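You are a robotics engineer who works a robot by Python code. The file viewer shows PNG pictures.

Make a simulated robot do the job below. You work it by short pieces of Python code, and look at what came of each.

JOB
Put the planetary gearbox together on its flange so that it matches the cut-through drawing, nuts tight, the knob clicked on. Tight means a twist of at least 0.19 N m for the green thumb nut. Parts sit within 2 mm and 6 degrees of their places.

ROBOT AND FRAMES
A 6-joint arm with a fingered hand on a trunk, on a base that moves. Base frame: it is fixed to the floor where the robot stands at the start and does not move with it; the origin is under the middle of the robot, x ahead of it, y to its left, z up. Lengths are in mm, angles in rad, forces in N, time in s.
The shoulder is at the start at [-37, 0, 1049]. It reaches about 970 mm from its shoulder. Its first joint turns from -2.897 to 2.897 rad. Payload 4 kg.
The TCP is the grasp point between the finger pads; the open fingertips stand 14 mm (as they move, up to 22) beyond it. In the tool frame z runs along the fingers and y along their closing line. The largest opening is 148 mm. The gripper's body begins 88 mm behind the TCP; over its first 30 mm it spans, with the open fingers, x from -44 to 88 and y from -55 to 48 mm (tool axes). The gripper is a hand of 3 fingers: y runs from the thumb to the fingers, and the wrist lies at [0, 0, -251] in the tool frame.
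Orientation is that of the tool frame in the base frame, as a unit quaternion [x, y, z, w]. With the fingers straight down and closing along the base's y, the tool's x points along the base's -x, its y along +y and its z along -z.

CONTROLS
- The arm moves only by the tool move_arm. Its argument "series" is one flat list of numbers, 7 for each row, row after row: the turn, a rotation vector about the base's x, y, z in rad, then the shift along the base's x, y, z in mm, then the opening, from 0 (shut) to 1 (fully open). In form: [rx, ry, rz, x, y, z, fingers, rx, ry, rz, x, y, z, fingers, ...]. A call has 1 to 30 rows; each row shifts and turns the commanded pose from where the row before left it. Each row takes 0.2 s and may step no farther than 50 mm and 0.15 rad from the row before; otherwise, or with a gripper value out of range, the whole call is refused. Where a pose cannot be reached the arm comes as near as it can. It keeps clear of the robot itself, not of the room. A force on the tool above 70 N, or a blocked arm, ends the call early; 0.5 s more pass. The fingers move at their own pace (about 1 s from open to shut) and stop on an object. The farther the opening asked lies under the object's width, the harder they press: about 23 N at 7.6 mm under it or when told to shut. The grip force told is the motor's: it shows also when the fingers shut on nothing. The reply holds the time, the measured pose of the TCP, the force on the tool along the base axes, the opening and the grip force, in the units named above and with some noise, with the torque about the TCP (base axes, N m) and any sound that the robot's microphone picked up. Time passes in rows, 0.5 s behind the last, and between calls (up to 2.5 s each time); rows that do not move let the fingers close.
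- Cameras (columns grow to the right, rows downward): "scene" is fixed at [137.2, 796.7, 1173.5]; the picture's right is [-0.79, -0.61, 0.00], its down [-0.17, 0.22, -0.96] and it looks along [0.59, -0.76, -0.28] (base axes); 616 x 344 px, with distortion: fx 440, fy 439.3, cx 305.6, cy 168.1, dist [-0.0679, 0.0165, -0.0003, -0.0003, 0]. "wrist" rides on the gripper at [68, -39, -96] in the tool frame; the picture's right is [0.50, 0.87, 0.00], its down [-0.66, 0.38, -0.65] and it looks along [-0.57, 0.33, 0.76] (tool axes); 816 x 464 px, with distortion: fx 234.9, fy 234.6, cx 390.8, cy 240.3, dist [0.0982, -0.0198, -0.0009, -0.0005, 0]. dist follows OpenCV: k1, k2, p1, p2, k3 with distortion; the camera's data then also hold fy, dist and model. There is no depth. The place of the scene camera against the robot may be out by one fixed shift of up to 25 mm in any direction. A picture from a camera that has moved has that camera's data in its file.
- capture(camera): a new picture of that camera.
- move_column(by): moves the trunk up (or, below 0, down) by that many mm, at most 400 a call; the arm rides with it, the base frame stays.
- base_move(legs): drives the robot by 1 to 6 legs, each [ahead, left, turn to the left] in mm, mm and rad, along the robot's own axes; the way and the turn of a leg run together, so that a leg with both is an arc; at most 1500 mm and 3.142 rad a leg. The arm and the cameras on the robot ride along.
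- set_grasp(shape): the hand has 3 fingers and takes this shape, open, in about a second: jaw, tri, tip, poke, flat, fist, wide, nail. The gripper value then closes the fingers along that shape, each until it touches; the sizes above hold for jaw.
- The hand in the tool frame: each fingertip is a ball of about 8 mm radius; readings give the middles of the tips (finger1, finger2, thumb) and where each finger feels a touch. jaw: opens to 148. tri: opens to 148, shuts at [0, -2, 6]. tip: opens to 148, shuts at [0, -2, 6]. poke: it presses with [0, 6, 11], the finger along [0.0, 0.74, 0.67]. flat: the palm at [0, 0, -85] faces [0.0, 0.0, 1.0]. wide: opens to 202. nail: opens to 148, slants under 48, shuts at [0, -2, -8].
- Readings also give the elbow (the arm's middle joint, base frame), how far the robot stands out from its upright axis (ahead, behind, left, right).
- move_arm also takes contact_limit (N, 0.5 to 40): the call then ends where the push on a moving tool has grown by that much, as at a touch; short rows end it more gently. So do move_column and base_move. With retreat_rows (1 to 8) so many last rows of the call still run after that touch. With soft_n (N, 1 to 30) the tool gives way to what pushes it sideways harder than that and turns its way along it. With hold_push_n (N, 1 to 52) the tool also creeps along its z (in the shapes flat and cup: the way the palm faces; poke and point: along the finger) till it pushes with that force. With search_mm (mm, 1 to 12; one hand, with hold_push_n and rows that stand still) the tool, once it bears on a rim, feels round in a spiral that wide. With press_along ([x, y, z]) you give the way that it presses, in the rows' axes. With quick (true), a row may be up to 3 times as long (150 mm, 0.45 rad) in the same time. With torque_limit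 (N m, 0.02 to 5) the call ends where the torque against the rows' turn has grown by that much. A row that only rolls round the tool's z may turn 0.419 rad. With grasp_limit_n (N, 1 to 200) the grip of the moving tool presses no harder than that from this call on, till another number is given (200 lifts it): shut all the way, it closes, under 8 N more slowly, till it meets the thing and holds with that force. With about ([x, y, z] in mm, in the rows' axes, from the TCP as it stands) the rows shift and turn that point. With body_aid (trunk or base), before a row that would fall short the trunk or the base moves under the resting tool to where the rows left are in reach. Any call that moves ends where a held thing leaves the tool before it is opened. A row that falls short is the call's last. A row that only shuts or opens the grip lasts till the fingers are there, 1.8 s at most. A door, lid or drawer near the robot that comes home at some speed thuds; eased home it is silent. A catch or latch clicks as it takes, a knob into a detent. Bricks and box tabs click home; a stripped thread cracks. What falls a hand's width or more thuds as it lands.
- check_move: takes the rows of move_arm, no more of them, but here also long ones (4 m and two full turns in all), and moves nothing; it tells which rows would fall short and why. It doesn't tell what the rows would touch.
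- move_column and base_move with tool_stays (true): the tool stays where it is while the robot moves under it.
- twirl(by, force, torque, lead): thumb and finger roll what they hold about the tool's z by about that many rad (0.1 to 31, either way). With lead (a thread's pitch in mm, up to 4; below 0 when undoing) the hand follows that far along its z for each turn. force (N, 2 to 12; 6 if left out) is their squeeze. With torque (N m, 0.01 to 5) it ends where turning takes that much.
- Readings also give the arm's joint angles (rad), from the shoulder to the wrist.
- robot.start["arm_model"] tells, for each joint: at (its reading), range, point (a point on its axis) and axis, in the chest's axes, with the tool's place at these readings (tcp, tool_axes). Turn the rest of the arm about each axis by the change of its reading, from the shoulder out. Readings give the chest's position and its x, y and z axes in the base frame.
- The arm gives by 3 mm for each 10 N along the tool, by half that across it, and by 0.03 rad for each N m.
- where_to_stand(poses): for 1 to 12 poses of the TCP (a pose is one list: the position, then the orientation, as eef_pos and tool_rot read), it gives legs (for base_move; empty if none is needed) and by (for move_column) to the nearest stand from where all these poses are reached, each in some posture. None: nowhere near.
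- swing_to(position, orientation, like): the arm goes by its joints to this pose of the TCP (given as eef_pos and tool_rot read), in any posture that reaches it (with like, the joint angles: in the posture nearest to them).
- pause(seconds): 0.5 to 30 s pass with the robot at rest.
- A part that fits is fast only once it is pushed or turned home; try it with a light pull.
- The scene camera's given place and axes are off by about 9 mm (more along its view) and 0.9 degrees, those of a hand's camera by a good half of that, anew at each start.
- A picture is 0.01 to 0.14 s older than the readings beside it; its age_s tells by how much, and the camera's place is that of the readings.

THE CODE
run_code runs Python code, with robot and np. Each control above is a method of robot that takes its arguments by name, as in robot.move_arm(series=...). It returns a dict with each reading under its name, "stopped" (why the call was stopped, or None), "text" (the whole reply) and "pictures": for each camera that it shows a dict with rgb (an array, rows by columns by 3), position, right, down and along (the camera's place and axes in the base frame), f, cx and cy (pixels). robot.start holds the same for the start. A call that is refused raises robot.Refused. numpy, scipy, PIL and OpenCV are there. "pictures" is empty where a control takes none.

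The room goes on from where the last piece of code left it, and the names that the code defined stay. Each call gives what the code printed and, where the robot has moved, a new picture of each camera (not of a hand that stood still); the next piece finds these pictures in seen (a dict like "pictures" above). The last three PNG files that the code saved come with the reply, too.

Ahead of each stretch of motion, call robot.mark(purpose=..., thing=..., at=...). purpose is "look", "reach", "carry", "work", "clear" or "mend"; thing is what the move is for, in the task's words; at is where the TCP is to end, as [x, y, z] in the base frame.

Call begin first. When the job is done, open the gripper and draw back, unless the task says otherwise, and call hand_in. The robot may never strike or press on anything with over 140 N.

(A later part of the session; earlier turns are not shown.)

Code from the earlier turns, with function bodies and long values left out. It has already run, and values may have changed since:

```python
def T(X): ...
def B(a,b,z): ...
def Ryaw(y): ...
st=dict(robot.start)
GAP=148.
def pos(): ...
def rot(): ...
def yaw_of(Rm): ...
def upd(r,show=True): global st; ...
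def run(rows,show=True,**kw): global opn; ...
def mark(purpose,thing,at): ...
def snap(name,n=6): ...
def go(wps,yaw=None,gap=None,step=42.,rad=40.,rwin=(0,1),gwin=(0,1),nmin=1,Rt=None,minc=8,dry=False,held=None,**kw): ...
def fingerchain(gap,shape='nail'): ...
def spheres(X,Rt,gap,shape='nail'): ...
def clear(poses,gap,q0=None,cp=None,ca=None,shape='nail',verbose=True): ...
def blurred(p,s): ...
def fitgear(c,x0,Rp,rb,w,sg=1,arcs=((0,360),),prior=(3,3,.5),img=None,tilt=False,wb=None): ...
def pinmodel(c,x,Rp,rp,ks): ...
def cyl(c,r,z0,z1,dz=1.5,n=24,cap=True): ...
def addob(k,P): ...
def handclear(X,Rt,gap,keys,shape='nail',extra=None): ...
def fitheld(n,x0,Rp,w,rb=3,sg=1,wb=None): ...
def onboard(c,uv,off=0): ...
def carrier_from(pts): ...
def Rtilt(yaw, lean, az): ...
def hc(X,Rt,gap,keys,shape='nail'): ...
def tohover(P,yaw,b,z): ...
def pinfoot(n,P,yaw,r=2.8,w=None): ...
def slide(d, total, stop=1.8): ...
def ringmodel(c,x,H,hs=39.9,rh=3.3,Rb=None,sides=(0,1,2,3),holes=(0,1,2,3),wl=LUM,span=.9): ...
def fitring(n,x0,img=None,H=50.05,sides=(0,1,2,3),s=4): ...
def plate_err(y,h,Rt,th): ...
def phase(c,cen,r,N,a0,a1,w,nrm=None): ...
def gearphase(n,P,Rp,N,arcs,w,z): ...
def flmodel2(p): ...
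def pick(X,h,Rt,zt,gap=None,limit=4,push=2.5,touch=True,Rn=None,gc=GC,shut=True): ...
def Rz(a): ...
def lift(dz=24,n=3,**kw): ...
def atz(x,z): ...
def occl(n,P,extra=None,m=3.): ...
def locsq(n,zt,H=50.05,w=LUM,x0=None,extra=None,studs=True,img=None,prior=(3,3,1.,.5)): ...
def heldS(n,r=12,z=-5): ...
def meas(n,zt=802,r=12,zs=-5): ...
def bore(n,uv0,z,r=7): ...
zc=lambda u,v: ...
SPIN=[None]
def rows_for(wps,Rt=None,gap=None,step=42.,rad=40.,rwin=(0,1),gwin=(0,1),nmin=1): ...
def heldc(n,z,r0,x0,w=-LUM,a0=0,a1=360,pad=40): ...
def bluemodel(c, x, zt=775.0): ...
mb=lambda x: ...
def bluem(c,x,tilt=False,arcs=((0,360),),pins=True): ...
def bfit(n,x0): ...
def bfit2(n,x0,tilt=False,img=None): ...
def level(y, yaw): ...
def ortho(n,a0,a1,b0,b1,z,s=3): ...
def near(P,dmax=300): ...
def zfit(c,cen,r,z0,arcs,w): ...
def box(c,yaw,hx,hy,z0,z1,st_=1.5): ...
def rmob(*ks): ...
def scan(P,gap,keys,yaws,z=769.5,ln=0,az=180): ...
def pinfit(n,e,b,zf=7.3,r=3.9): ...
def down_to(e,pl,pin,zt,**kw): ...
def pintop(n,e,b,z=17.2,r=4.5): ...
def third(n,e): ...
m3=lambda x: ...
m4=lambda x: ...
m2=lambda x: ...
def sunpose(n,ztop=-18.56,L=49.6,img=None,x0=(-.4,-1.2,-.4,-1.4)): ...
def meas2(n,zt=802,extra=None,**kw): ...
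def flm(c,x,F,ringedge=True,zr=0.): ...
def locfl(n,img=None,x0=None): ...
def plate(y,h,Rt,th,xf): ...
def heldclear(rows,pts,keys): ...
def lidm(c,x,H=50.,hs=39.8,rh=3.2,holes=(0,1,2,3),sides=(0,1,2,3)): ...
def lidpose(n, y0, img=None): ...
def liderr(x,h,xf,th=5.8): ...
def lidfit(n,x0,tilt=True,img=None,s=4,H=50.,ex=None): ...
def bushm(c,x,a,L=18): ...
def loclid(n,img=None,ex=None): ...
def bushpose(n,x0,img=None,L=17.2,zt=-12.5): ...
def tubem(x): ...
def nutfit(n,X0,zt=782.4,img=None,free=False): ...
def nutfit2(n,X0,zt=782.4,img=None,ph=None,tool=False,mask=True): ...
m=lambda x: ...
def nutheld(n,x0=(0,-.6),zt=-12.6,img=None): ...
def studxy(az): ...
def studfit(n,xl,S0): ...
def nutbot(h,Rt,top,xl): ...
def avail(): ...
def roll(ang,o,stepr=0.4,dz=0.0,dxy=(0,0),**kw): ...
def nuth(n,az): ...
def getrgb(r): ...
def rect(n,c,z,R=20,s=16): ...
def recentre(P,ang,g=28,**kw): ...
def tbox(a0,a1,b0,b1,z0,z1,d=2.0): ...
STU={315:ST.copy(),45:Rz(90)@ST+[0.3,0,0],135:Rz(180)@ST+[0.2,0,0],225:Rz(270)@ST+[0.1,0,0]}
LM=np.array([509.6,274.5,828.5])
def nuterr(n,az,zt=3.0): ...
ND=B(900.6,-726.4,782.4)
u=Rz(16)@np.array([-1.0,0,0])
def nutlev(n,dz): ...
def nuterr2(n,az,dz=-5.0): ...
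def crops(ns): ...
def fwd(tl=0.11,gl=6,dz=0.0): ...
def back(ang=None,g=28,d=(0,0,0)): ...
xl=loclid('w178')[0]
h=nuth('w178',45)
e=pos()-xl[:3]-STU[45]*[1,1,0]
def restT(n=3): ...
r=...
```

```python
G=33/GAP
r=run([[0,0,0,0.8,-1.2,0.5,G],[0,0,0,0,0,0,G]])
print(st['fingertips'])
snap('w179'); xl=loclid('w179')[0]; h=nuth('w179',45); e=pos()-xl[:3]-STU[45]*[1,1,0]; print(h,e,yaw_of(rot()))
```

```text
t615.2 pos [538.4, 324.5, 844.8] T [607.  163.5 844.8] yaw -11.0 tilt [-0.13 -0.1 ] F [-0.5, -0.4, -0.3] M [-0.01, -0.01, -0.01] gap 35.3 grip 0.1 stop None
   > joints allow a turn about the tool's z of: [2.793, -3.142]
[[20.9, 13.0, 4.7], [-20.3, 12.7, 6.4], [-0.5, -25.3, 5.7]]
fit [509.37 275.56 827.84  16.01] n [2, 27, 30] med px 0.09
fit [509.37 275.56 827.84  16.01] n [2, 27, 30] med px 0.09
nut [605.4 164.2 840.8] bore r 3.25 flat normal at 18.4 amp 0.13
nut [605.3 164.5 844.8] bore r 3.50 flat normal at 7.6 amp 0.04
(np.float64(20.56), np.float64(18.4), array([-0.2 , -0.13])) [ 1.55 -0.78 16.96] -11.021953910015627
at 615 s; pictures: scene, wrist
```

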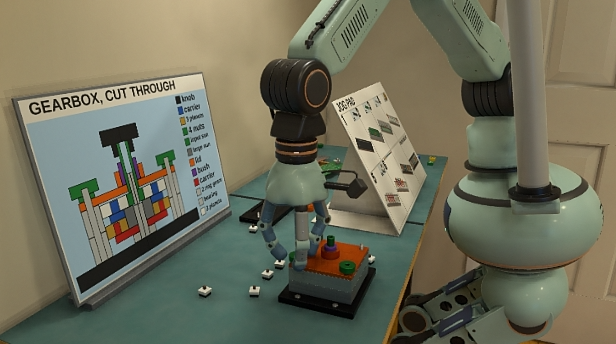

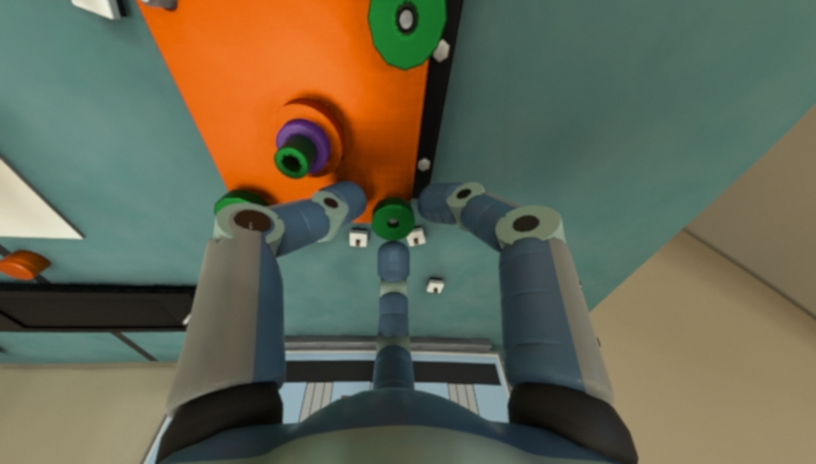

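```python
r=run([[0,0,np.radians(14.4),-1.3,0.6,-0.1,29/GAP],[0,0,0,0,0,0,0],[0,0,0,0,0,0,0]],grasp_limit_n=11)
print('   tips',st['fingertips'])
if st['finger_gap']>19:
    r=roll(0.6,0,0.075,torque_limit=0.26)
    print('   tips',st['fingertips'])
    for i in range(5):
        if st['wrist_torque'][2]>=0.23 or st['finger_gap']<18.5: break
        r=roll(0.2,0,0.067)
        print('   tips',st['fingertips'])
    restT(2)
```

```text
t616.7 pos [535.3, 325.2, 845.4] T [604.2 165.1 845.4] yaw 3.6 tilt [-0.    0.11] F [0.8, 0.9, 0.4] M [0.01, 0.0, 0.0] gap 29.1 grip 8.0 stop None
   > mean force: [0.75, 0.01, -0.24]
   > touch: [[10.0, 6.1, 3.4], [-12.1, 6.0, 3.9], [-0.4, -12.7, 3.6]]
   > joints allow a turn about the tool's z of: [3.142, -2.793]
   tips [[15.1, 8.4, 2.4], [-16.0, 9.8, 4.1], [0.4, -18.9, 3.6]]
t619.2 pos [534.9, 325.3, 845.2] T [603.8 165.3 845.2] yaw -30.9 tilt [0.14 0.08] F [0.0, 3.7, -0.4] M [0.01, -0.04, 0.18] gap 28.0 grip 11.2 stop None
   > touch: [[9.5, 6.2, 2.6], [-10.7, 6.3, 4.8], [-1.3, -12.1, 4.4]]
   > joints allow a turn about the tool's z of: [2.443, -3.491]
   tips [[14.3, 7.0, 3.2], [-15.1, 10.3, 3.4], [0.7, -17.7, 4.6]]
t620.2 pos [537.0, 324.8, 844.3] T [605.7 164.2 844.3] yaw -42.5 tilt [0.04 0.11] F [4.8, 1.3, 0.9] M [0.02, -0.05, 0.12] gap 27.9 grip 11.2 stop None
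   > touch: [[9.0, 7.8, 3.1], [-12.8, 2.6, 3.7], [-0.5, -12.1, 4.0]]
   > joints allow a turn about the tool's z of: [2.269, -3.665]
   tips [[13.1, 10.2, 2.4], [-17.7, 6.7, 3.4], [0.7, -17.7, 4.6]]
t621.2 pos [537.1, 323.9, 844.3] T [605.6 163.3 844.3] yaw -53.6 tilt [ 0.1  -0.05] F [4.5, -0.3, 0.7] M [-0.02, -0.01, 0.16] gap 28.6 grip 11.2 stop None
   > touch: [[10.3, 7.7, 2.5], [-11.4, 4.8, 4.6], [0.8, -12.7, 4.5]]
   > joints allow a turn about the tool's z of: [2.094, -3.84]
   tips [[15.9, 9.0, 3.7], [-16.4, 8.5, 3.6], [0.7, -17.7, 4.6]]
t622.2 pos [537.0, 324.3, 844.6] T [605.6 163.7 844.6] yaw -65.3 tilt [0.16 0.03] F [2.9, 1.8, -0.4] M [0.0, 0.01, 0.08] gap 28.0 grip 10.9 stop None
   > touch: [[10.9, 5.4, 3.3], [-10.6, 7.9, 4.1], [-1.8, -12.4, 3.8]]
   > joints allow a turn about the tool's z of: [1.92, -4.014]
   tips [[15.7, 8.1, 3.0], [-15.0, 9.9, 4.0], [0.7, -17.7, 4.6]]
t623.2 pos [536.6, 324.4, 844.6] T [605.2 163.9 844.6] yaw -76.9 tilt [ 0.25 -0.05] F [4.1, 0.4, 0.4] M [-0.02, 0.02, 0.12] gap 27.0 grip 10.9 stop None
   > touch: [[10.4, 6.3, 3.1], [-10.3, 6.9, 3.9], [0.2, -12.1, 4.5]]
   > joints allow a turn about the tool's z of: [1.571, -4.189]
   tips [[15.2, 8.7, 3.2], [-15.0, 9.9, 4.0], [0.5, -16.7, 4.4]]
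t624.2 pos [538.0, 325.7, 844.1] T [606.9 164.8 844.1] yaw -88.1 tilt [-0.09  0.24] F [5.0, 0.4, 0.6] M [0.01, -0.03, 0.14] gap 27.0 grip 10.8 stop None
   > touch: [[9.8, 7.5, 2.7], [-10.6, 7.8, 3.8], [-0.9, -12.2, 3.6]]
   > joints allow a turn about the tool's z of: [1.396, -4.363]
   tips [[15.9, 8.2, 3.4], [-14.4, 11.9, 3.6], [-0.4, -18.3, 3.8]]
torque at rest [0.14, 0.16, 0.15] 0.15 tips [[15.9, 8.2, 3.4], [-14.4, 11.2, 4.4], [-0.4, -18.3, 3.8]] F [3.88, 1.96, 0.18]
at 625 s; pictures: scene, wrist
```

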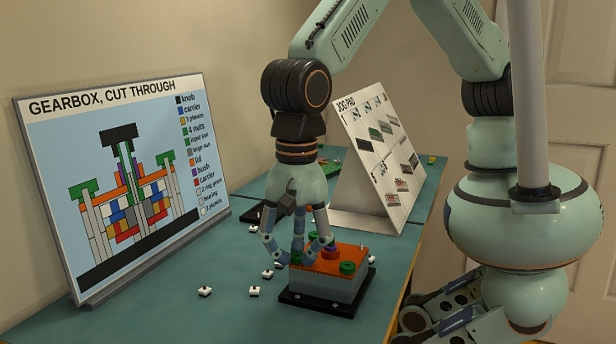

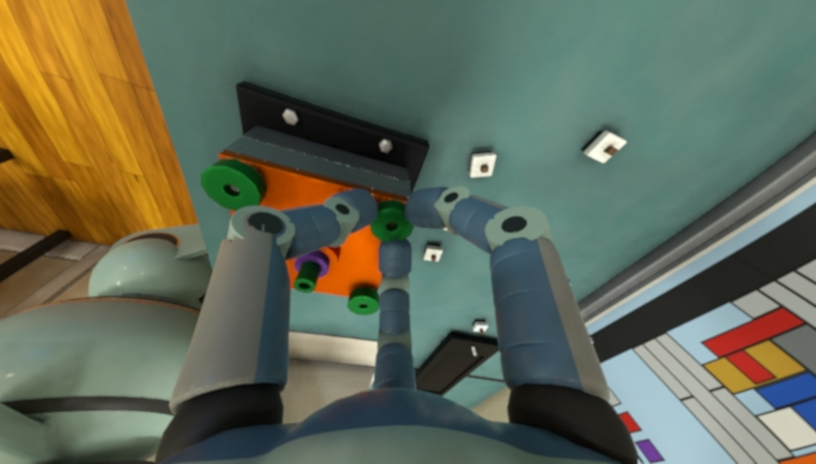

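```python
G=36/GAP
r=run([[0,0,0,0.5,0.3,0.3,G]]+[[0,0,0.33,0,0,0,G]]*3+[[0,0,0,0,0,0,G]])
print(st['fingertips'])
snap('w180'); xl=loclid('w180')[0]; nf=nutfit2('w180',xl[:2]+STU[45][:2],zt=xl[2]+12.6); e=pos()-xl[:3]-STU[45]*[1,1,0]; print(nf[:2],e,yaw_of(rot()))
```

```text
t627.5 pos [538.5, 325.4, 844.5] T [607.3 164.4 844.5] yaw -31.4 tilt [-0.08  0.14] F [-1.3, 0.7, 0.5] M [0.01, -0.01, -0.03] gap 36.1 grip 0.0 stop None
   > joints allow a turn about the tool's z of: [2.443, -3.491]
[[18.3, 13.5, 4.9], [-21.7, 11.8, 5.8], [0.6, -25.5, 4.7]]
fit [510.32 274.7  826.8   16.09] n [14, 28, 31, 22] med px 0.11
nut [606.7 163.2 839.4] bore r 3.20 flat normal at 17.0 amp 0.11
(array([538.2 , 324.07, 839.4 ]), np.float64(16.992514724763375)) [ 0.7   0.98 17.7 ] -31.434504880428527
at 628 s; pictures: scene, wrist
```

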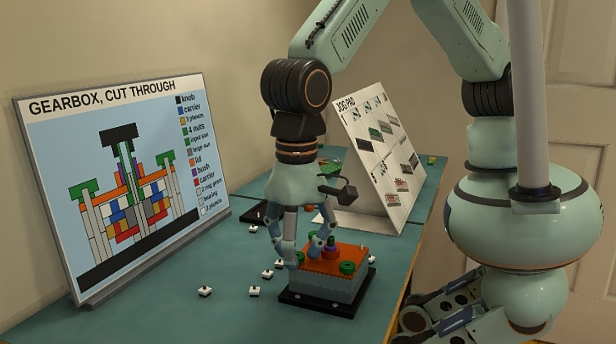

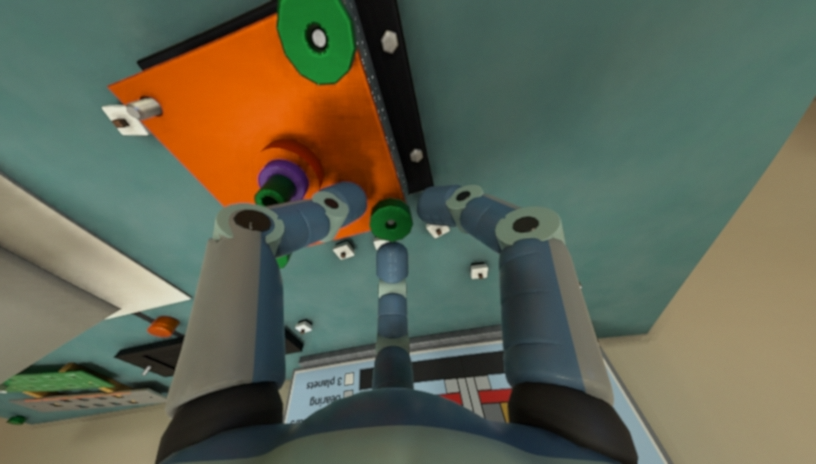

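```python
ang=np.radians(32.5+31.4)
G2=52/GAP
r=run([[0,0,ang*0.36,-0.2,-0.5,0,G],[0,0,ang*0.32,0,0,0,G2],[0,0,ang*0.32,0,0,0,G2],[0,0,0,0,0,0,G2]])
print(st['fingertips'])
snap('w181'); xl=loclid('w181')[0]; nf=nutfit2('w181',xl[:2]+STU[45][:2],zt=xl[2]+12.6); e=pos()-xl[:3]-STU[45]*[1,1,0]; print(nf[:2],e,yaw_of(rot()))
```

```text
t628.6 pos [537.5, 325.3, 844.5] T [606.3 164.5 844.5] yaw 32.3 tilt [-0.14  0.08] F [0.1, -1.0, -0.2] M [0.01, 0.0, -0.02] gap 50.8 grip 0.2 stop None
   > joints allow a turn about the tool's z of: [3.491, -2.269]
[[29.9, 16.8, 6.0], [-29.7, 16.7, 5.5], [0.3, -34.0, 5.9]]
fit [510.19 275.   827.11  16.02] n [19, 19, 8, 7] med px 0.10
nut [606.4 163.7 839.7] bore r 3.10 flat normal at 17.9 amp 0.08
(array([537.73, 324.54, 839.71]), np.float64(17.905665015716686)) [-0.16  0.58 17.39] 32.268409193252985
at 629 s; pictures: scene, wrist
```

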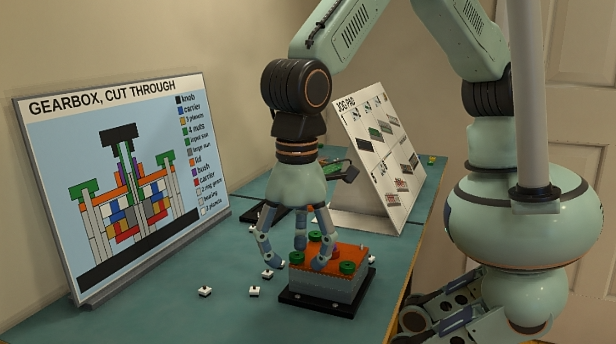

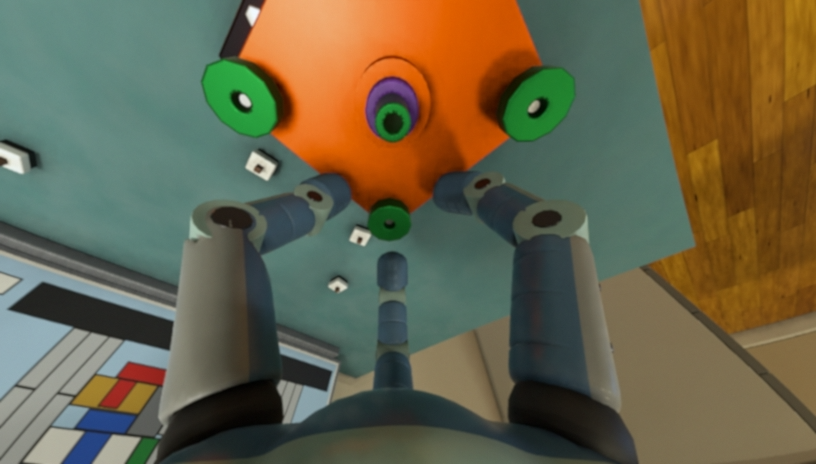

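```python
r=run([[0,0,0,0.3,-0.6,-0.5,0],[0,0,0,0,0,0,0],[0,0,0,0,0,0,0]],grasp_limit_n=12)
print(st['fingertips'])
snap('w182'); xl=loclid('w182')[0]; nf=nutfit2('w182',xl[:2]+STU[45][:2],zt=xl[2]+12.6); e=pos()-xl[:3]-STU[45]*[1,1,0]; print(nf[:2],e,yaw_of(rot()), nf[0]-pos())
```

```text
t630.8 pos [535.8, 324.1, 845.2] T [604.4 163.9 845.2] yaw 32.2 tilt [-0.14  0.08] F [0.2, -0.6, 0.4] M [-0.06, -0.02, 0.01] gap 20.4 grip 8.0 stop None
   > mean force: [0.46, -1.49, 0.18]
   > touch: [[9.4, 5.8, 4.2], [-12.3, 6.2, 5.9], [-1.6, -12.7, 6.5]]
   > joints allow a turn about the tool's z of: [3.491, -2.269]
[[15.7, 8.1, 4.8], [-16.4, 10.2, 6.2], [-0.1, -17.3, 6.1]]
fit [509.25 275.31 828.02  16.11] n [20, 19, 9, 8] med px 0.10
nut [605.5 164.2 840.6] bore r 3.13 flat normal at 19.0 amp 0.13
(array([536.79, 324.76, 840.62]), np.float64(18.99698357133868)) [-0.93 -0.93 17.18] 32.158344742858624 [ 0.99  0.66 -4.58]
at 631 s; pictures: scene, wrist
```

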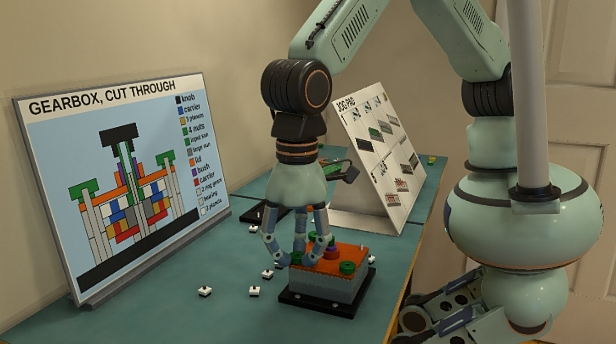

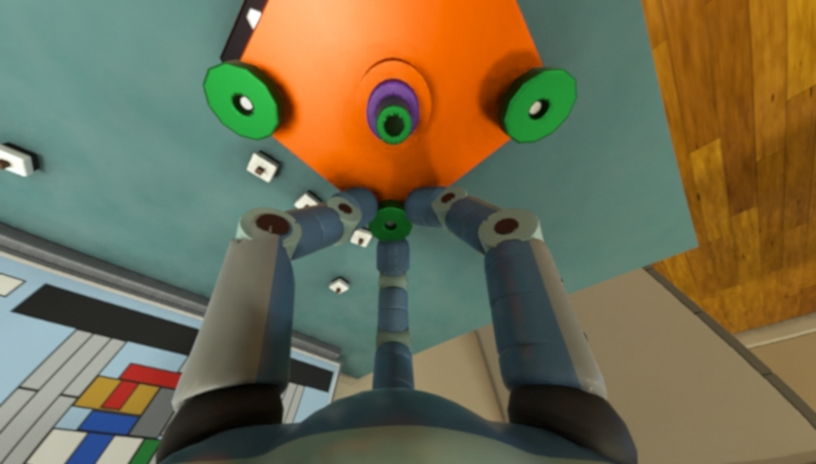

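```python
ab_tool=rot().T@np.array([0.8,0.5,0])
def twist(ang,stepr,**kw):
    ab=rot()@ab_tool; ab[2]=0
    r=roll(ang,0,stepr,about=[float(x) for x in ab],**kw); print('   tips',st['fingertips']); return st['wrist_torque'][2]
t=twist(0.5,0.05)
for i in range(7):
    if t>=0.235 or st['finger_gap']<18.5: break
    tp=t; t=twist(0.15,0.05)
    if t<tp-0.07: break
restT(2)
```

```text
t633.1 pos [537.0, 324.5, 844.0] T [605.6 163.9 844. ] yaw 4.1 tilt [ 0.01 -0.23] F [0.6, -0.4, 0.2] M [0.03, -0.01, 0.22] gap 20.3 grip 11.3 stop None
   > touch: [[11.3, 4.2, 4.3], [-11.1, 5.2, 4.5], [0.5, -11.7, 6.6]]
   > joints allow a turn about the tool's z of: [3.142, -2.793]
   tips [[16.5, 5.9, 5.6], [-13.9, 9.6, 4.8], [-0.1, -17.3, 6.1]]
t633.9 pos [536.6, 324.6, 845.0] T [605.3 164.1 845. ] yaw -4.4 tilt [-0.   -0.11] F [-3.7, -0.4, -0.1] M [-0.02, 0.01, 0.21] gap 20.4 grip 12.2 stop None
   > touch: [[8.8, 5.2, 5.1], [-13.0, 6.6, 4.9], [-1.0, -12.1, 6.9]]
   > joints allow a turn about the tool's z of: [2.967, -2.967]
   tips [[14.6, 6.0, 5.1], [-16.5, 11.0, 5.3], [0.1, -17.0, 6.2]]
t634.9 pos [536.5, 323.8, 844.4] T [605.  163.4 844.4] yaw -13.0 tilt [-0.13 -0.1 ] F [0.1, 0.2, -0.3] M [0.0, 0.02, 0.18] gap 19.8 grip 12.5 stop None
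   > touch: [[7.3, 9.1, 4.8], [-12.6, 3.3, 5.1], [0.6, -12.3, 5.8]]
   > joints allow a turn about the tool's z of: [2.793, -3.142]
   tips [[12.5, 11.4, 5.4], [-18.3, 5.1, 4.5], [0.1, -17.0, 6.2]]
t635.8 pos [537.1, 324.7, 845.2] T [605.8 164.1 845.2] yaw -21.4 tilt [-0.16 -0.2 ] F [3.5, -3.0, -0.1] M [-0.02, 0.01, 0.15] gap 20.3 grip 12.6 stop None
   > touch: [[10.5, 7.3, 6.1], [-12.4, 4.5, 4.8], [0.9, -12.1, 6.0]]
   > joints allow a turn about the tool's z of: [2.618, -3.316]
   tips [[15.1, 8.4, 6.6], [-15.9, 8.1, 4.4], [0.1, -17.0, 6.2]]
t636.6 pos [536.9, 324.7, 845.2] T [605.6 164.1 845.2] yaw -30.3 tilt [ 0.33 -0.09] F [1.7, -1.6, -0.8] M [0.01, 0.03, 0.1] gap 20.1 grip 11.7 stop None
   > touch: [[12.0, 5.2, 5.8], [-10.8, 6.5, 5.0], [0.0, -11.3, 5.9]]
   > joints allow a turn about the tool's z of: [2.443, -3.491]
   tips [[16.1, 8.1, 5.7], [-16.4, 10.3, 4.9], [0.1, -17.0, 6.2]]
t637.7 pos [537.3, 325.3, 844.0] T [606.2 164.6 844. ] yaw -38.9 tilt [0. 0.] F [0.7, -2.0, 0.3] M [0.01, -0.02, 0.07] gap 20.1 grip 12.0 stop None
   > touch: [[10.1, 3.3, 4.7], [-10.8, 7.6, 6.2], [-0.2, -12.1, 5.7]]
   > joints allow a turn about the tool's z of: [2.269, -3.665]
   tips [[15.2, 8.9, 4.7], [-15.3, 10.2, 5.9], [0.1, -17.0, 6.2]]
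t638.7 pos [537.5, 325.1, 844.1] T [606.3 164.4 844.1] yaw -47.5 tilt [0. 0.] F [0.2, -0.3, -0.7] M [-0.04, -0.03, 0.16] gap 19.9 grip 11.5 stop None
   > touch: [[9.5, 4.9, 4.6], [-11.8, 8.1, 4.7], [0.5, -11.8, 6.6]]
   > joints allow a turn about the tool's z of: [2.094, -3.665]
   tips [[15.2, 8.9, 4.7], [-15.0, 11.6, 4.8], [0.1, -17.0, 6.2]]
t639.7 pos [537.4, 325.1, 844.1] T [606.2 164.4 844.1] yaw -56.1 tilt [0.05 0.1 ] F [0.0, -0.5, 0.7] M [0.02, -0.02, 0.21] gap 20.2 grip 11.7 stop None
   > touch: [[10.0, 5.5, 5.3], [-10.9, 6.6, 4.5], [-0.1, -12.3, 6.8]]
   > joints allow a turn about the tool's z of: [2.094, -3.84]
   tips [[15.2, 8.9, 4.7], [-15.0, 10.0, 3.9], [0.1, -17.0, 6.2]]
torque at rest [0.21, 0.22, 0.26] 0.23 tips [[15.2, 8.9, 4.7], [-16.5, 8.8, 5.7], [0.1, -17.0, 6.2]] F [0.11, 0.45, 0.05]
at 641 s; pictures: scene, wrist
```

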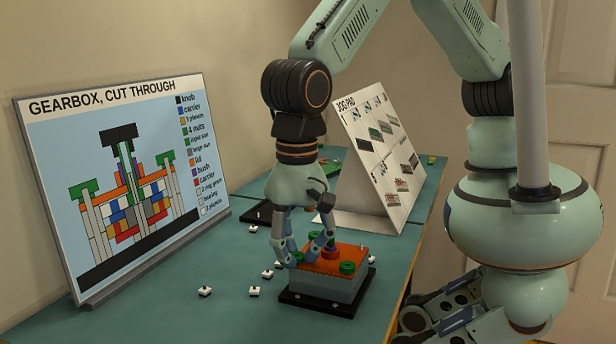

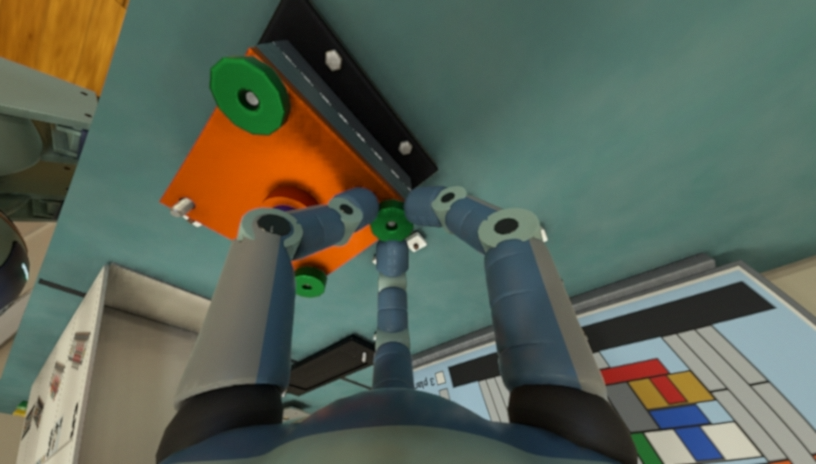

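```python
t=twist(0.1,0.035)
restT(1)
snap('w183')
addob('nut3',cyl(np.array([537.3,324.4]),12.5,829,842))
RD=Rtilt(-74,2.5,180)
XD=np.array([ND[0],ND[1],779.5])-RD@np.array([0,0.3,6.0])
print(T(XD),handclear(XD,RD,30,['wall'],shape='tip'))
```

```text
t641.7 pos [535.0, 325.7, 844.2] T [604.1 165.6 844.2] yaw -61.5 tilt [0.06 0.1 ] F [-4.3, 0.9, -0.3] M [0.04, 0.01, 0.2] gap 20.8 grip 11.7 stop None
   > touch: [[8.8, 7.1, 5.2], [-13.9, 2.3, 5.4], [-1.1, -11.2, 4.4]]
   > joints allow a turn about the tool's z of: [1.92, -4.014]
   tips [[14.5, 8.0, 5.2], [-18.5, 4.1, 4.3], [0.3, -15.9, 5.0]]
torque at rest [0.2, 0.14] 0.17 tips [[14.6, 7.9, 5.2], [-18.5, 6.0, 5.3], [0.3, -15.9, 5.0]] F [-4.55, -0.45, -0.16]
[ 900.  -726.4  785.5] {'wall': 8.1}
at 642 s; pictures: scene, wrist
```

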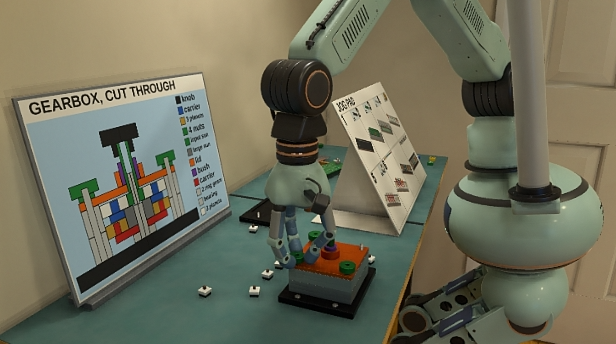

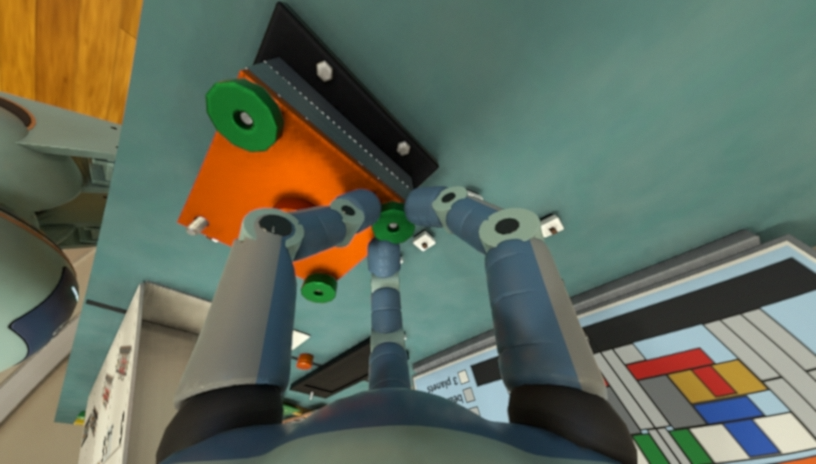

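```python
mark('clear','green thumb nut 3',[537,325,866])
G=44/GAP
r=run([[0,0,0,0,0,0.8,G],[0,0,0,0,0,8,G]])
mark('reach','green thumb nut 4',XD)
H=XD+Rz(16)@np.array([-3,0,0])+[0,0,22]
p0=pos()
wps=[p0+[0,0,22],B(700,110,897),B(815,-100,890),B(840,-560,875),B(880,-705,840),H]
r=go(wps,Rt=RD,gap=30,rwin=(0.15,0.8),gwin=(0.3,0.7),minc=5,step=44)
snap('w184'); nf=nutfit2('w184',ND[:2]); print(nf[:2], T(pos()+rot()@np.array([0,0.3,6.0])), st['fingertips'])
```

```text
t644.7 pos [536.1, 325.0, 852.8] T [604.9 164.6 852.8] yaw -61.8 tilt [0. 0.] F [0.1, 0.5, -0.1] M [0.01, 0.03, -0.03] gap 45.5 grip 0.1 stop None
   > joints allow a turn about the tool's z of: [1.92, -4.014]
ik err 0.0 q [ 0.63  0.93  0.    1.    0.15  1.03 -0.7 ] {'wall': (11.1, 'palm', 25), 'studs': (27.1, 'finger', 0), 'shaft': (20.0, 'finger', 0), 'ring': (20.5, 'finger', 0), 'nut1': (42.8, 'finger', 0), 'nut2': (32.2, 'finger', 0), 'nut3': (17.5, 'finger', 0)}
t650.3 pos [1061.6, -451.0, 807.3] T [ 896.2 -726.1  807.3] yaw -74.5 tilt [2.32 0.4 ] F [0.1, -0.1, -0.1] M [-0.01, -0.02, 0.0] gap 30.0 grip 0.0 stop None
   > joints allow a turn about the tool's z of: [3.665, -2.269]
nut [ 901.  -726.1  782.4] bore r 3.00 flat normal at 1.3 amp 0.10
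(array([1066.23, -449.62,  782.4 ]), np.float64(1.2973333613133402)) [ 896.7 -726.2  801.3] [[20.1, 11.1, 6.0], [-19.8, 12.1, 6.2], [0.1, -23.1, 5.5]]
at 650 s; pictures: scene, wrist
```

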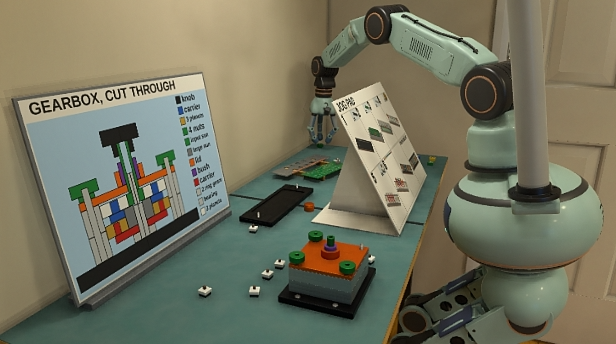

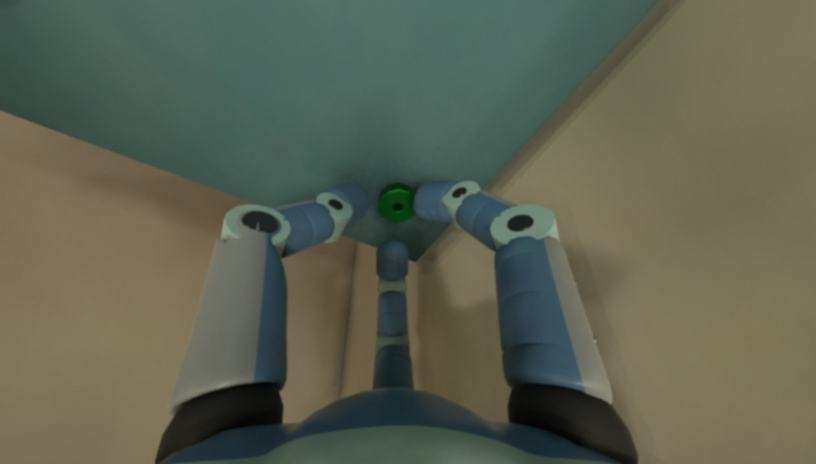

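```python
G=30/GAP
dd=Rz(16)@np.array([3.9,0.1,0])
r=run([[0,0,0,dd[0],dd[1],-5,G],[0,0,0,0,0,-5,G],[0,0,0,0,0,-5,G],[0,0,0,0,0,-3,G],[0,0,0,0,0,-2,G],[0,0,0,0,0,-1.5,G],[0,0,0,0,0,-1.5,G]],contact_limit=2.5)
snap('w185'); nf=nutfit2('w185',ND[:2]); gc=pos()+rot()@np.array([0,0.3,6.0]); print(nf[:2], T(gc), nf[0]-gc)
```

```text
t652.5 pos [1066.8, -448.6, 785.4] T [ 901.8 -725.3  785.4] yaw -74.5 tilt [2.41 0.33] F [0.0, 0.0, -0.7] M [0.0, 0.0, 0.0] gap 30.5 grip 0.0 stop stopped in row 7: the force on the tool changed by as much as was asked; the commanded pose now lies on the row's line, as far along as the tool got
   > joints allow a turn about the tool's z of: [3.665, -2.269]
   > stopped in row 7: the force on the tool changed by as much as was asked; the commanded pose now lies on the row's line, as far along as the tool got
nut [ 902.  -725.5  782.4] bore r 2.95 flat normal at 28.2 amp 0.13
(array([1067.08, -448.76,  782.4 ]), np.float64(28.20690775090614)) [ 902.4 -725.3  779.4] [-0.26 -0.27  2.98]
at 653 s; pictures: scene, wrist
```

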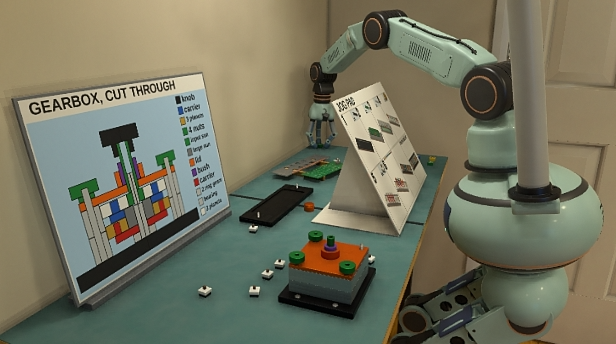

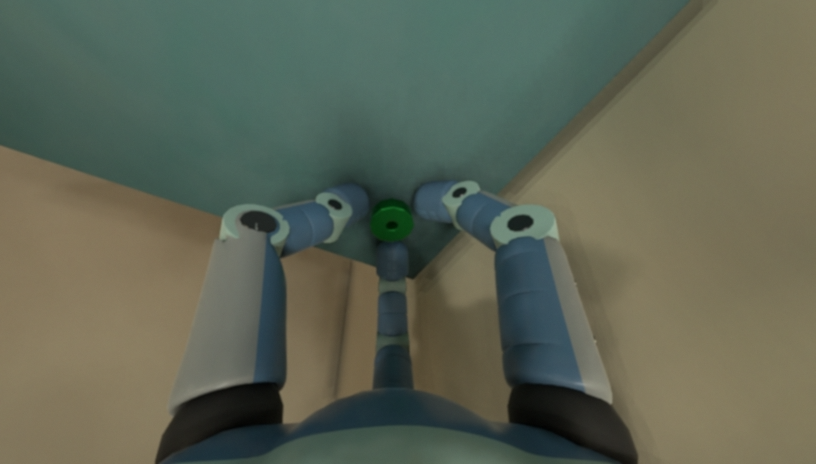

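```python
r=run([[0,0,0,0,0,-0.4,0],[0,0,0,0,0,0,0]],grasp_limit_n=5)
h0=pos(); R0=rot()
mark('carry','green thumb nut 4 to the front-right stud',[482.7,224.6,847])
r=run([[0,0,0,*(u*1+[0,0,6]),0],[0,0,0,*(u*6+[0,0,12]),0]])
snap('w186'); top4=nutheld('w186',x0=(0,0),zt=2.8)[0]
crops(['w149','w186'])
S=LM+STU[225]; H=np.array([S[0],S[1],868.0]); p0=pos()
wps=[p0+u*14+[0,0,18],B(850,-600,870),B(820,-400,888),B(800,-90,897),B(660,30,902),B(560,65,895),H+[0,0,12],H]
SPIN[0]=1
r=go(wps,yaw=120,rwin=(0.06,0.97),minc=8,dry=True,step=42)
SPIN[0]=None
```

```text
t653.7 pos [1066.6, -448.7, 784.9] T [ 901.6 -725.3  784.9] yaw -74.5 tilt [2.41 0.33] F [0.2, -0.3, 2.4] M [0.01, 0.04, -0.01] gap 22.9 grip 4.8 stop None
   > touch: [[9.9, 6.5, 6.1], [-12.1, 5.3, 4.7], [0.8, -14.8, 7.8]]
   > joints allow a turn about the tool's z of: [3.665, -2.269]
t654.5 pos [1059.3, -451.3, 805.5] T [ 893.9 -725.8  805.5] yaw 0.1 tilt [2.55 0.51] F [0.8, -0.7, -0.6] M [-0.01, -0.04, 0.0] gap 22.9 grip 4.9 stop None
   > touch: [[9.7, 6.3, 6.4], [-12.2, 4.8, 4.8], [1.9, -13.7, 6.3]]
   > joints allow a turn about the tool's z of: [3.665, -2.269]
nut top in tool [ 0.26 -0.59  2.8 ] tips [-0.43 -0.33  5.3 ]
ik err 0.0 q [-1.17  0.41  0.    1.98 -0.22  0.66 -0.75] {'card': (8.5, 'cam', 19), 'wall': (23.0, 'palm', 0), 'studs': (20.0, 'finger', 26), 'shaft': (18.2, 'finger', 26), 'ring': (21.4, 'finger', 26), 'nut1': (40.2, 'finger', 23), 'nut2': (44.9, 'finger', 26)}
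NOT RUN 27 rows 8.5 every row is in reach
at 655 s; pictures: scene, wrist, a.png
```

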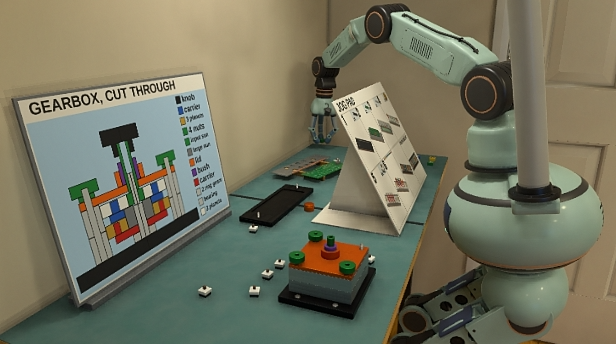

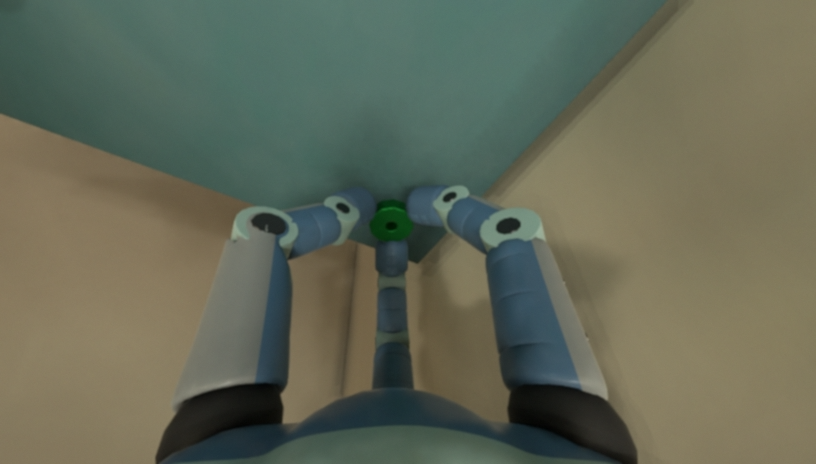

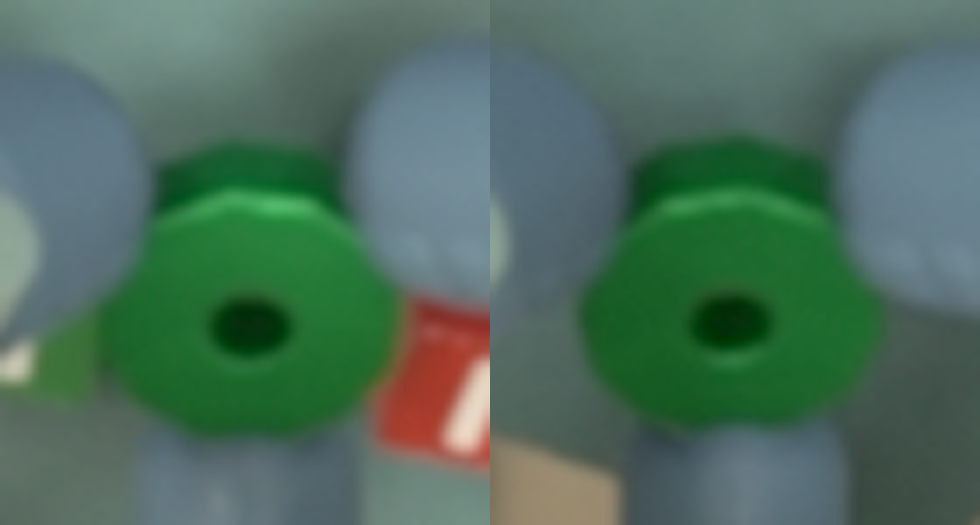

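```python
print(st['text']); print(rot(), yaw_of(rot())); print(R0, yaw_of(R0))
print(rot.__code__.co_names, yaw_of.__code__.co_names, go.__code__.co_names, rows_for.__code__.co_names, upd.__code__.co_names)
```

```text
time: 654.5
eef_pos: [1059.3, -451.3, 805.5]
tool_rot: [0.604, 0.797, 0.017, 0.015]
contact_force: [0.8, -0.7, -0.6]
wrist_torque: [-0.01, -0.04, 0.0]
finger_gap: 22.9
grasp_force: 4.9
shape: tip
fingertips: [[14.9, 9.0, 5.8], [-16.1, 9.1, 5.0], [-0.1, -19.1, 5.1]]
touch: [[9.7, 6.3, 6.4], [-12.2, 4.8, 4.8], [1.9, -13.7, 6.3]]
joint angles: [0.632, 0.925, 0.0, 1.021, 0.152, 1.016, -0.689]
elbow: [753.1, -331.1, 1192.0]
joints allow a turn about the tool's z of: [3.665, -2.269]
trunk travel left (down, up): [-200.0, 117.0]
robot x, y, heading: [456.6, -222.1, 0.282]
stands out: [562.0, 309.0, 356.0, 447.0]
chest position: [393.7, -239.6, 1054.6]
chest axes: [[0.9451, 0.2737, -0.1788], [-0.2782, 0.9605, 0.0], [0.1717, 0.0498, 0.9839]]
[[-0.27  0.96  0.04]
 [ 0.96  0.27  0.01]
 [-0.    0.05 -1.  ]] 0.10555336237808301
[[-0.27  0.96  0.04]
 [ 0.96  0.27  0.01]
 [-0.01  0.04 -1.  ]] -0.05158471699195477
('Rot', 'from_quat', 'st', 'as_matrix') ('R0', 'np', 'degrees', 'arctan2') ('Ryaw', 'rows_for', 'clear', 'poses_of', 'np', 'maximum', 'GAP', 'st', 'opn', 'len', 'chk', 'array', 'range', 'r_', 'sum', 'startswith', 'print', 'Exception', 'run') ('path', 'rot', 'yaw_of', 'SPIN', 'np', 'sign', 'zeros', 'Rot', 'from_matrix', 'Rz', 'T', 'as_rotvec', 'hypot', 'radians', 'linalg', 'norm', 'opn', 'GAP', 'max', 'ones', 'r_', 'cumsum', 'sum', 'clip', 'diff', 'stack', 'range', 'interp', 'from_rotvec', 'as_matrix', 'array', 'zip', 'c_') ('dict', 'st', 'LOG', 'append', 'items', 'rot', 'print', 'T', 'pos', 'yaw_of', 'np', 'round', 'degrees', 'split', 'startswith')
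at 655 s; pictures: none, as the robot has not moved
```

```python
Rpick4=R0.copy(); R0=np.diag([-1.0,1.0,-1.0])
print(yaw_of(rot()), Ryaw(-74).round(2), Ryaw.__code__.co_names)
import types, dis
mine={'S','H','G','G2','e','u','d','dd','h0','n','t','r','ang','rel','XL','N1','NA','NC','ND','p0','wps','xl','nf','outs','im','p','uv','o','o1','o2','res','lst','row','rows','Rt','X','c','N','ln','yw','nm','sp','h','gc','tp','ts','rv','tgt','t1','LM','STU','RD','XD','RCn','XC_','i','k','v','s','S0','az','azs','zt','dz','curves','box_','ims','nn','yaw_t','top4','f'}
def gl(code):
    out={i.argval for i in dis.get_instructions(code) if i.opname=='LOAD_GLOBAL'}
    for c_ in code.co_consts:
        if isinstance(c_,types.CodeType): out|=gl(c_)
    return out
for name in ['go','rows_for','path','clear','poses_of','chk','spheres','handclear','fingerchain','run','upd','snap','cam','proj','onz','ray','efit','circ','seg','loclid','nutfit2','nutheld','ortho','near','Rtilt','Ryaw','Rz','T','B','udir','mark','addob','rmob','cyl','occl','atz','tri','blob','zoom','tile','show']:
    if name in globals() and isinstance(globals()[name],types.FunctionType):
        bad=gl(globals()[name].__code__)&mine
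        if bad: print(name,bad)
    else: print('not a function:',name)
SPIN[0]=1
r=go(wps,yaw=120,rwin=(0.06,0.97),minc=8,dry=True,step=42)
SPIN[0]=None
```

```text
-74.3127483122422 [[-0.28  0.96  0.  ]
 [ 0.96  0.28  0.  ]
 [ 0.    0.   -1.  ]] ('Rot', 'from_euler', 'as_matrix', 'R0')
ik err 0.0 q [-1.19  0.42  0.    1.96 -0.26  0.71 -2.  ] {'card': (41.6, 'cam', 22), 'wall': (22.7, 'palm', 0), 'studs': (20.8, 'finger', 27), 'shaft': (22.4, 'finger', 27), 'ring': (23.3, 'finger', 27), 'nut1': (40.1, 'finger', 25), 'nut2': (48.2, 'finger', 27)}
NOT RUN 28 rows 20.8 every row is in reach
at 655 s; pictures: scene, wrist
```

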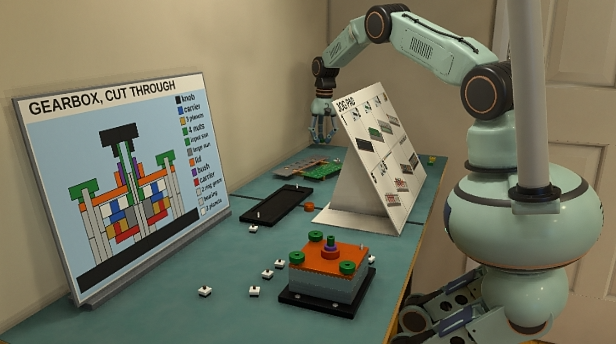

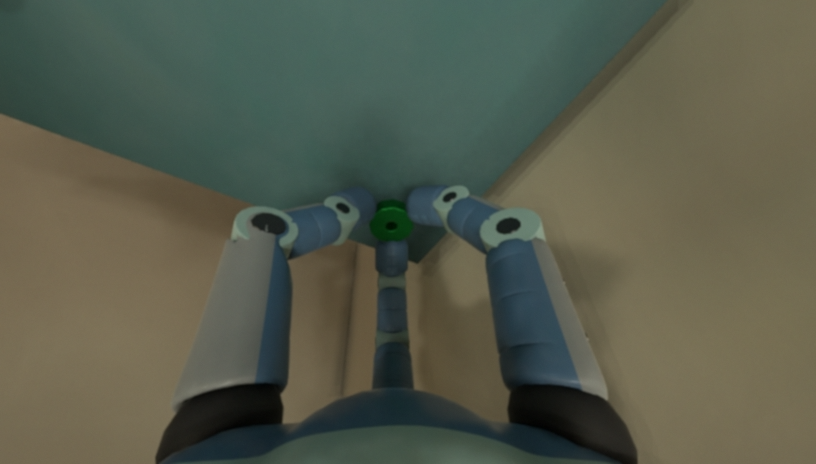

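```python
SPIN[0]=1
try: r=go(wps,yaw=130,rwin=(0.05,0.98),minc=8,step=41)
finally: SPIN[0]=None
snap('w187'); e=nuterr('w187',225,zt=2.6); crops(['w186','w187'])
```

```text
ik err 0.0 q [-1.19  0.42  0.    1.96 -0.26  0.71 -2.18] {'wall': (22.4, 'palm', 0), 'studs': (20.7, 'finger', 28), 'shaft': (19.2, 'finger', 28), 'ring': (21.7, 'finger', 28), 'nut1': (40.0, 'finger', 25)}
t660.8 pos [483.1, 224.3, 864.3] T [526.2  82.5 864.3] yaw 129.8 tilt [0.3  0.11] F [-0.3, 0.6, 0.4] M [0.0, 0.0, -0.01] gap 23.2 grip 5.1 stop None
   > touch: [[10.5, 5.6, 6.6], [-11.0, 5.9, 4.8], [0.5, -13.2, 5.5]]
   > joints allow a turn about the tool's z of: [5.061, -0.698]
fit [509.31 275.1  827.52  16.07] n [25, 8, 2, 33] med px 0.03
nut top in tool [ 0.01 -0.38  2.6 ] tips [-0.27 -0.13  5.27]
stud top [482.23 225.38 836.72] nut bottom [483.48 224.57 848.6 ] move [ -1.25   0.81 -11.88]
at 661 s; pictures: scene, wrist, a.png
```

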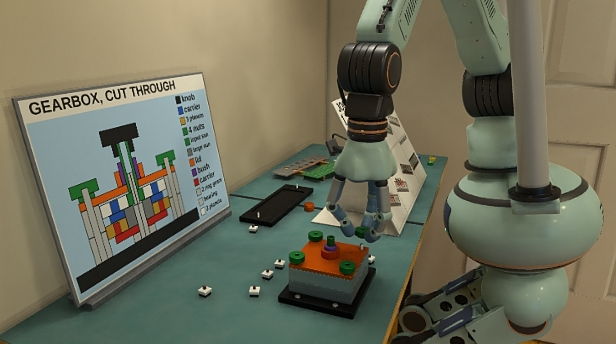

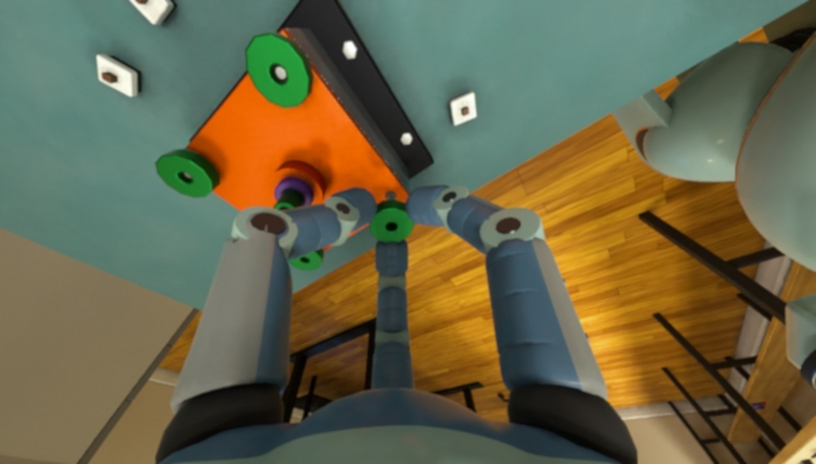

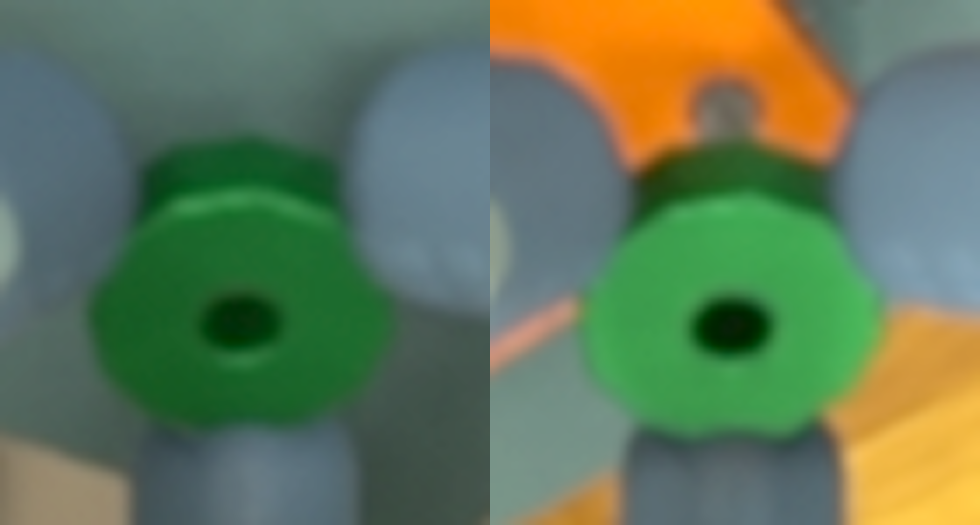

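```python
d=e+[0,0,3.0]
r=run([[0,0,0,*(d*f),0] for f in (0.55,0.3,0.15)])
snap('w188'); e=nuterr('w188',225,zt=2.4)
if np.hypot(e[0],e[1])<2.2 and -6<e[2]<-0.8:
    r=run([[0,0,0,e[0]*0.7,e[1]*0.7,-0.8,0]]+[[0,0,0,0,0,-1.5,0]]*int(np.ceil((-e[2]+5.0)/1.5)),contact_limit=2.2)
    snap('w189'); e=nuterr('w189',225,zt=2.4); print(nuth('w189',225))
    crops(['w187','w188','w189'])
```

```text
t661.8 pos [481.4, 226.2, 855.7] T [525.1  84.7 855.7] yaw 129.8 tilt [0.3  0.11] F [-0.8, -0.8, 0.2] M [0.01, 0.03, -0.01] gap 23.2 grip 4.9 stop None
   > touch: [[9.8, 5.5, 5.3], [-10.5, 7.0, 5.2], [0.3, -13.7, 4.7]]
   > joints allow a turn about the tool's z of: [5.061, -0.873]
fit [509.15 275.1  826.92  16.1 ] n [25, 8, 20, 33] med px 0.10
nut top in tool [ 0.1  -0.47  2.4 ] tips [-0.27 -0.13  5.27]
stud top [482.08 225.38 836.12] nut bottom [481.91 226.45 840.2 ] move [ 0.17 -1.07 -4.08]
t663.4 pos [481.9, 223.7, 852.9] T [524.9  82.2 852.9] yaw 129.7 tilt [0.26 0.01] F [0.9, 0.9, 0.8] M [0.01, 0.01, 0.0] gap 23.3 grip 5.6 stop stopped in row 6: the force on the tool changed by as much as was asked; the commanded pose now lies on the row's line, as far along as the tool got
   > touch: [[10.6, 5.6, 4.0], [-12.2, 5.9, 4.6], [0.5, -12.0, 5.2]]
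   > joints allow a turn about the tool's z of: [5.061, -0.873]
   > stopped in row 6: the force on the tool changed by as much as was asked; the commanded pose now lies on the row's line, as far along as the tool got
fit [509.97 274.9  827.37  16.04] n [25, 9, 20, 32] med px 0.10
nut top in tool [-0.2  -0.16  2.4 ] tips [-0.07 -0.2   5.13]
stud top [482.9  225.18 836.57] nut bottom [481.97 223.96 837.4 ] move [ 0.93  1.22 -0.83]
fit [509.97 274.9  827.37  16.04] n [25, 9, 20, 32] med px 0.10
nut [526.2  83.4 840.4] bore r 3.45 flat normal at 7.1 amp 0.26
nut [520.9  85.3 844.4] bore r 2.17 flat normal at 18.0 amp 0.07
(np.float64(13.0), np.float64(7.1), array([0., 0.]))
at 663 s; pictures: scene, wrist, a.png
```

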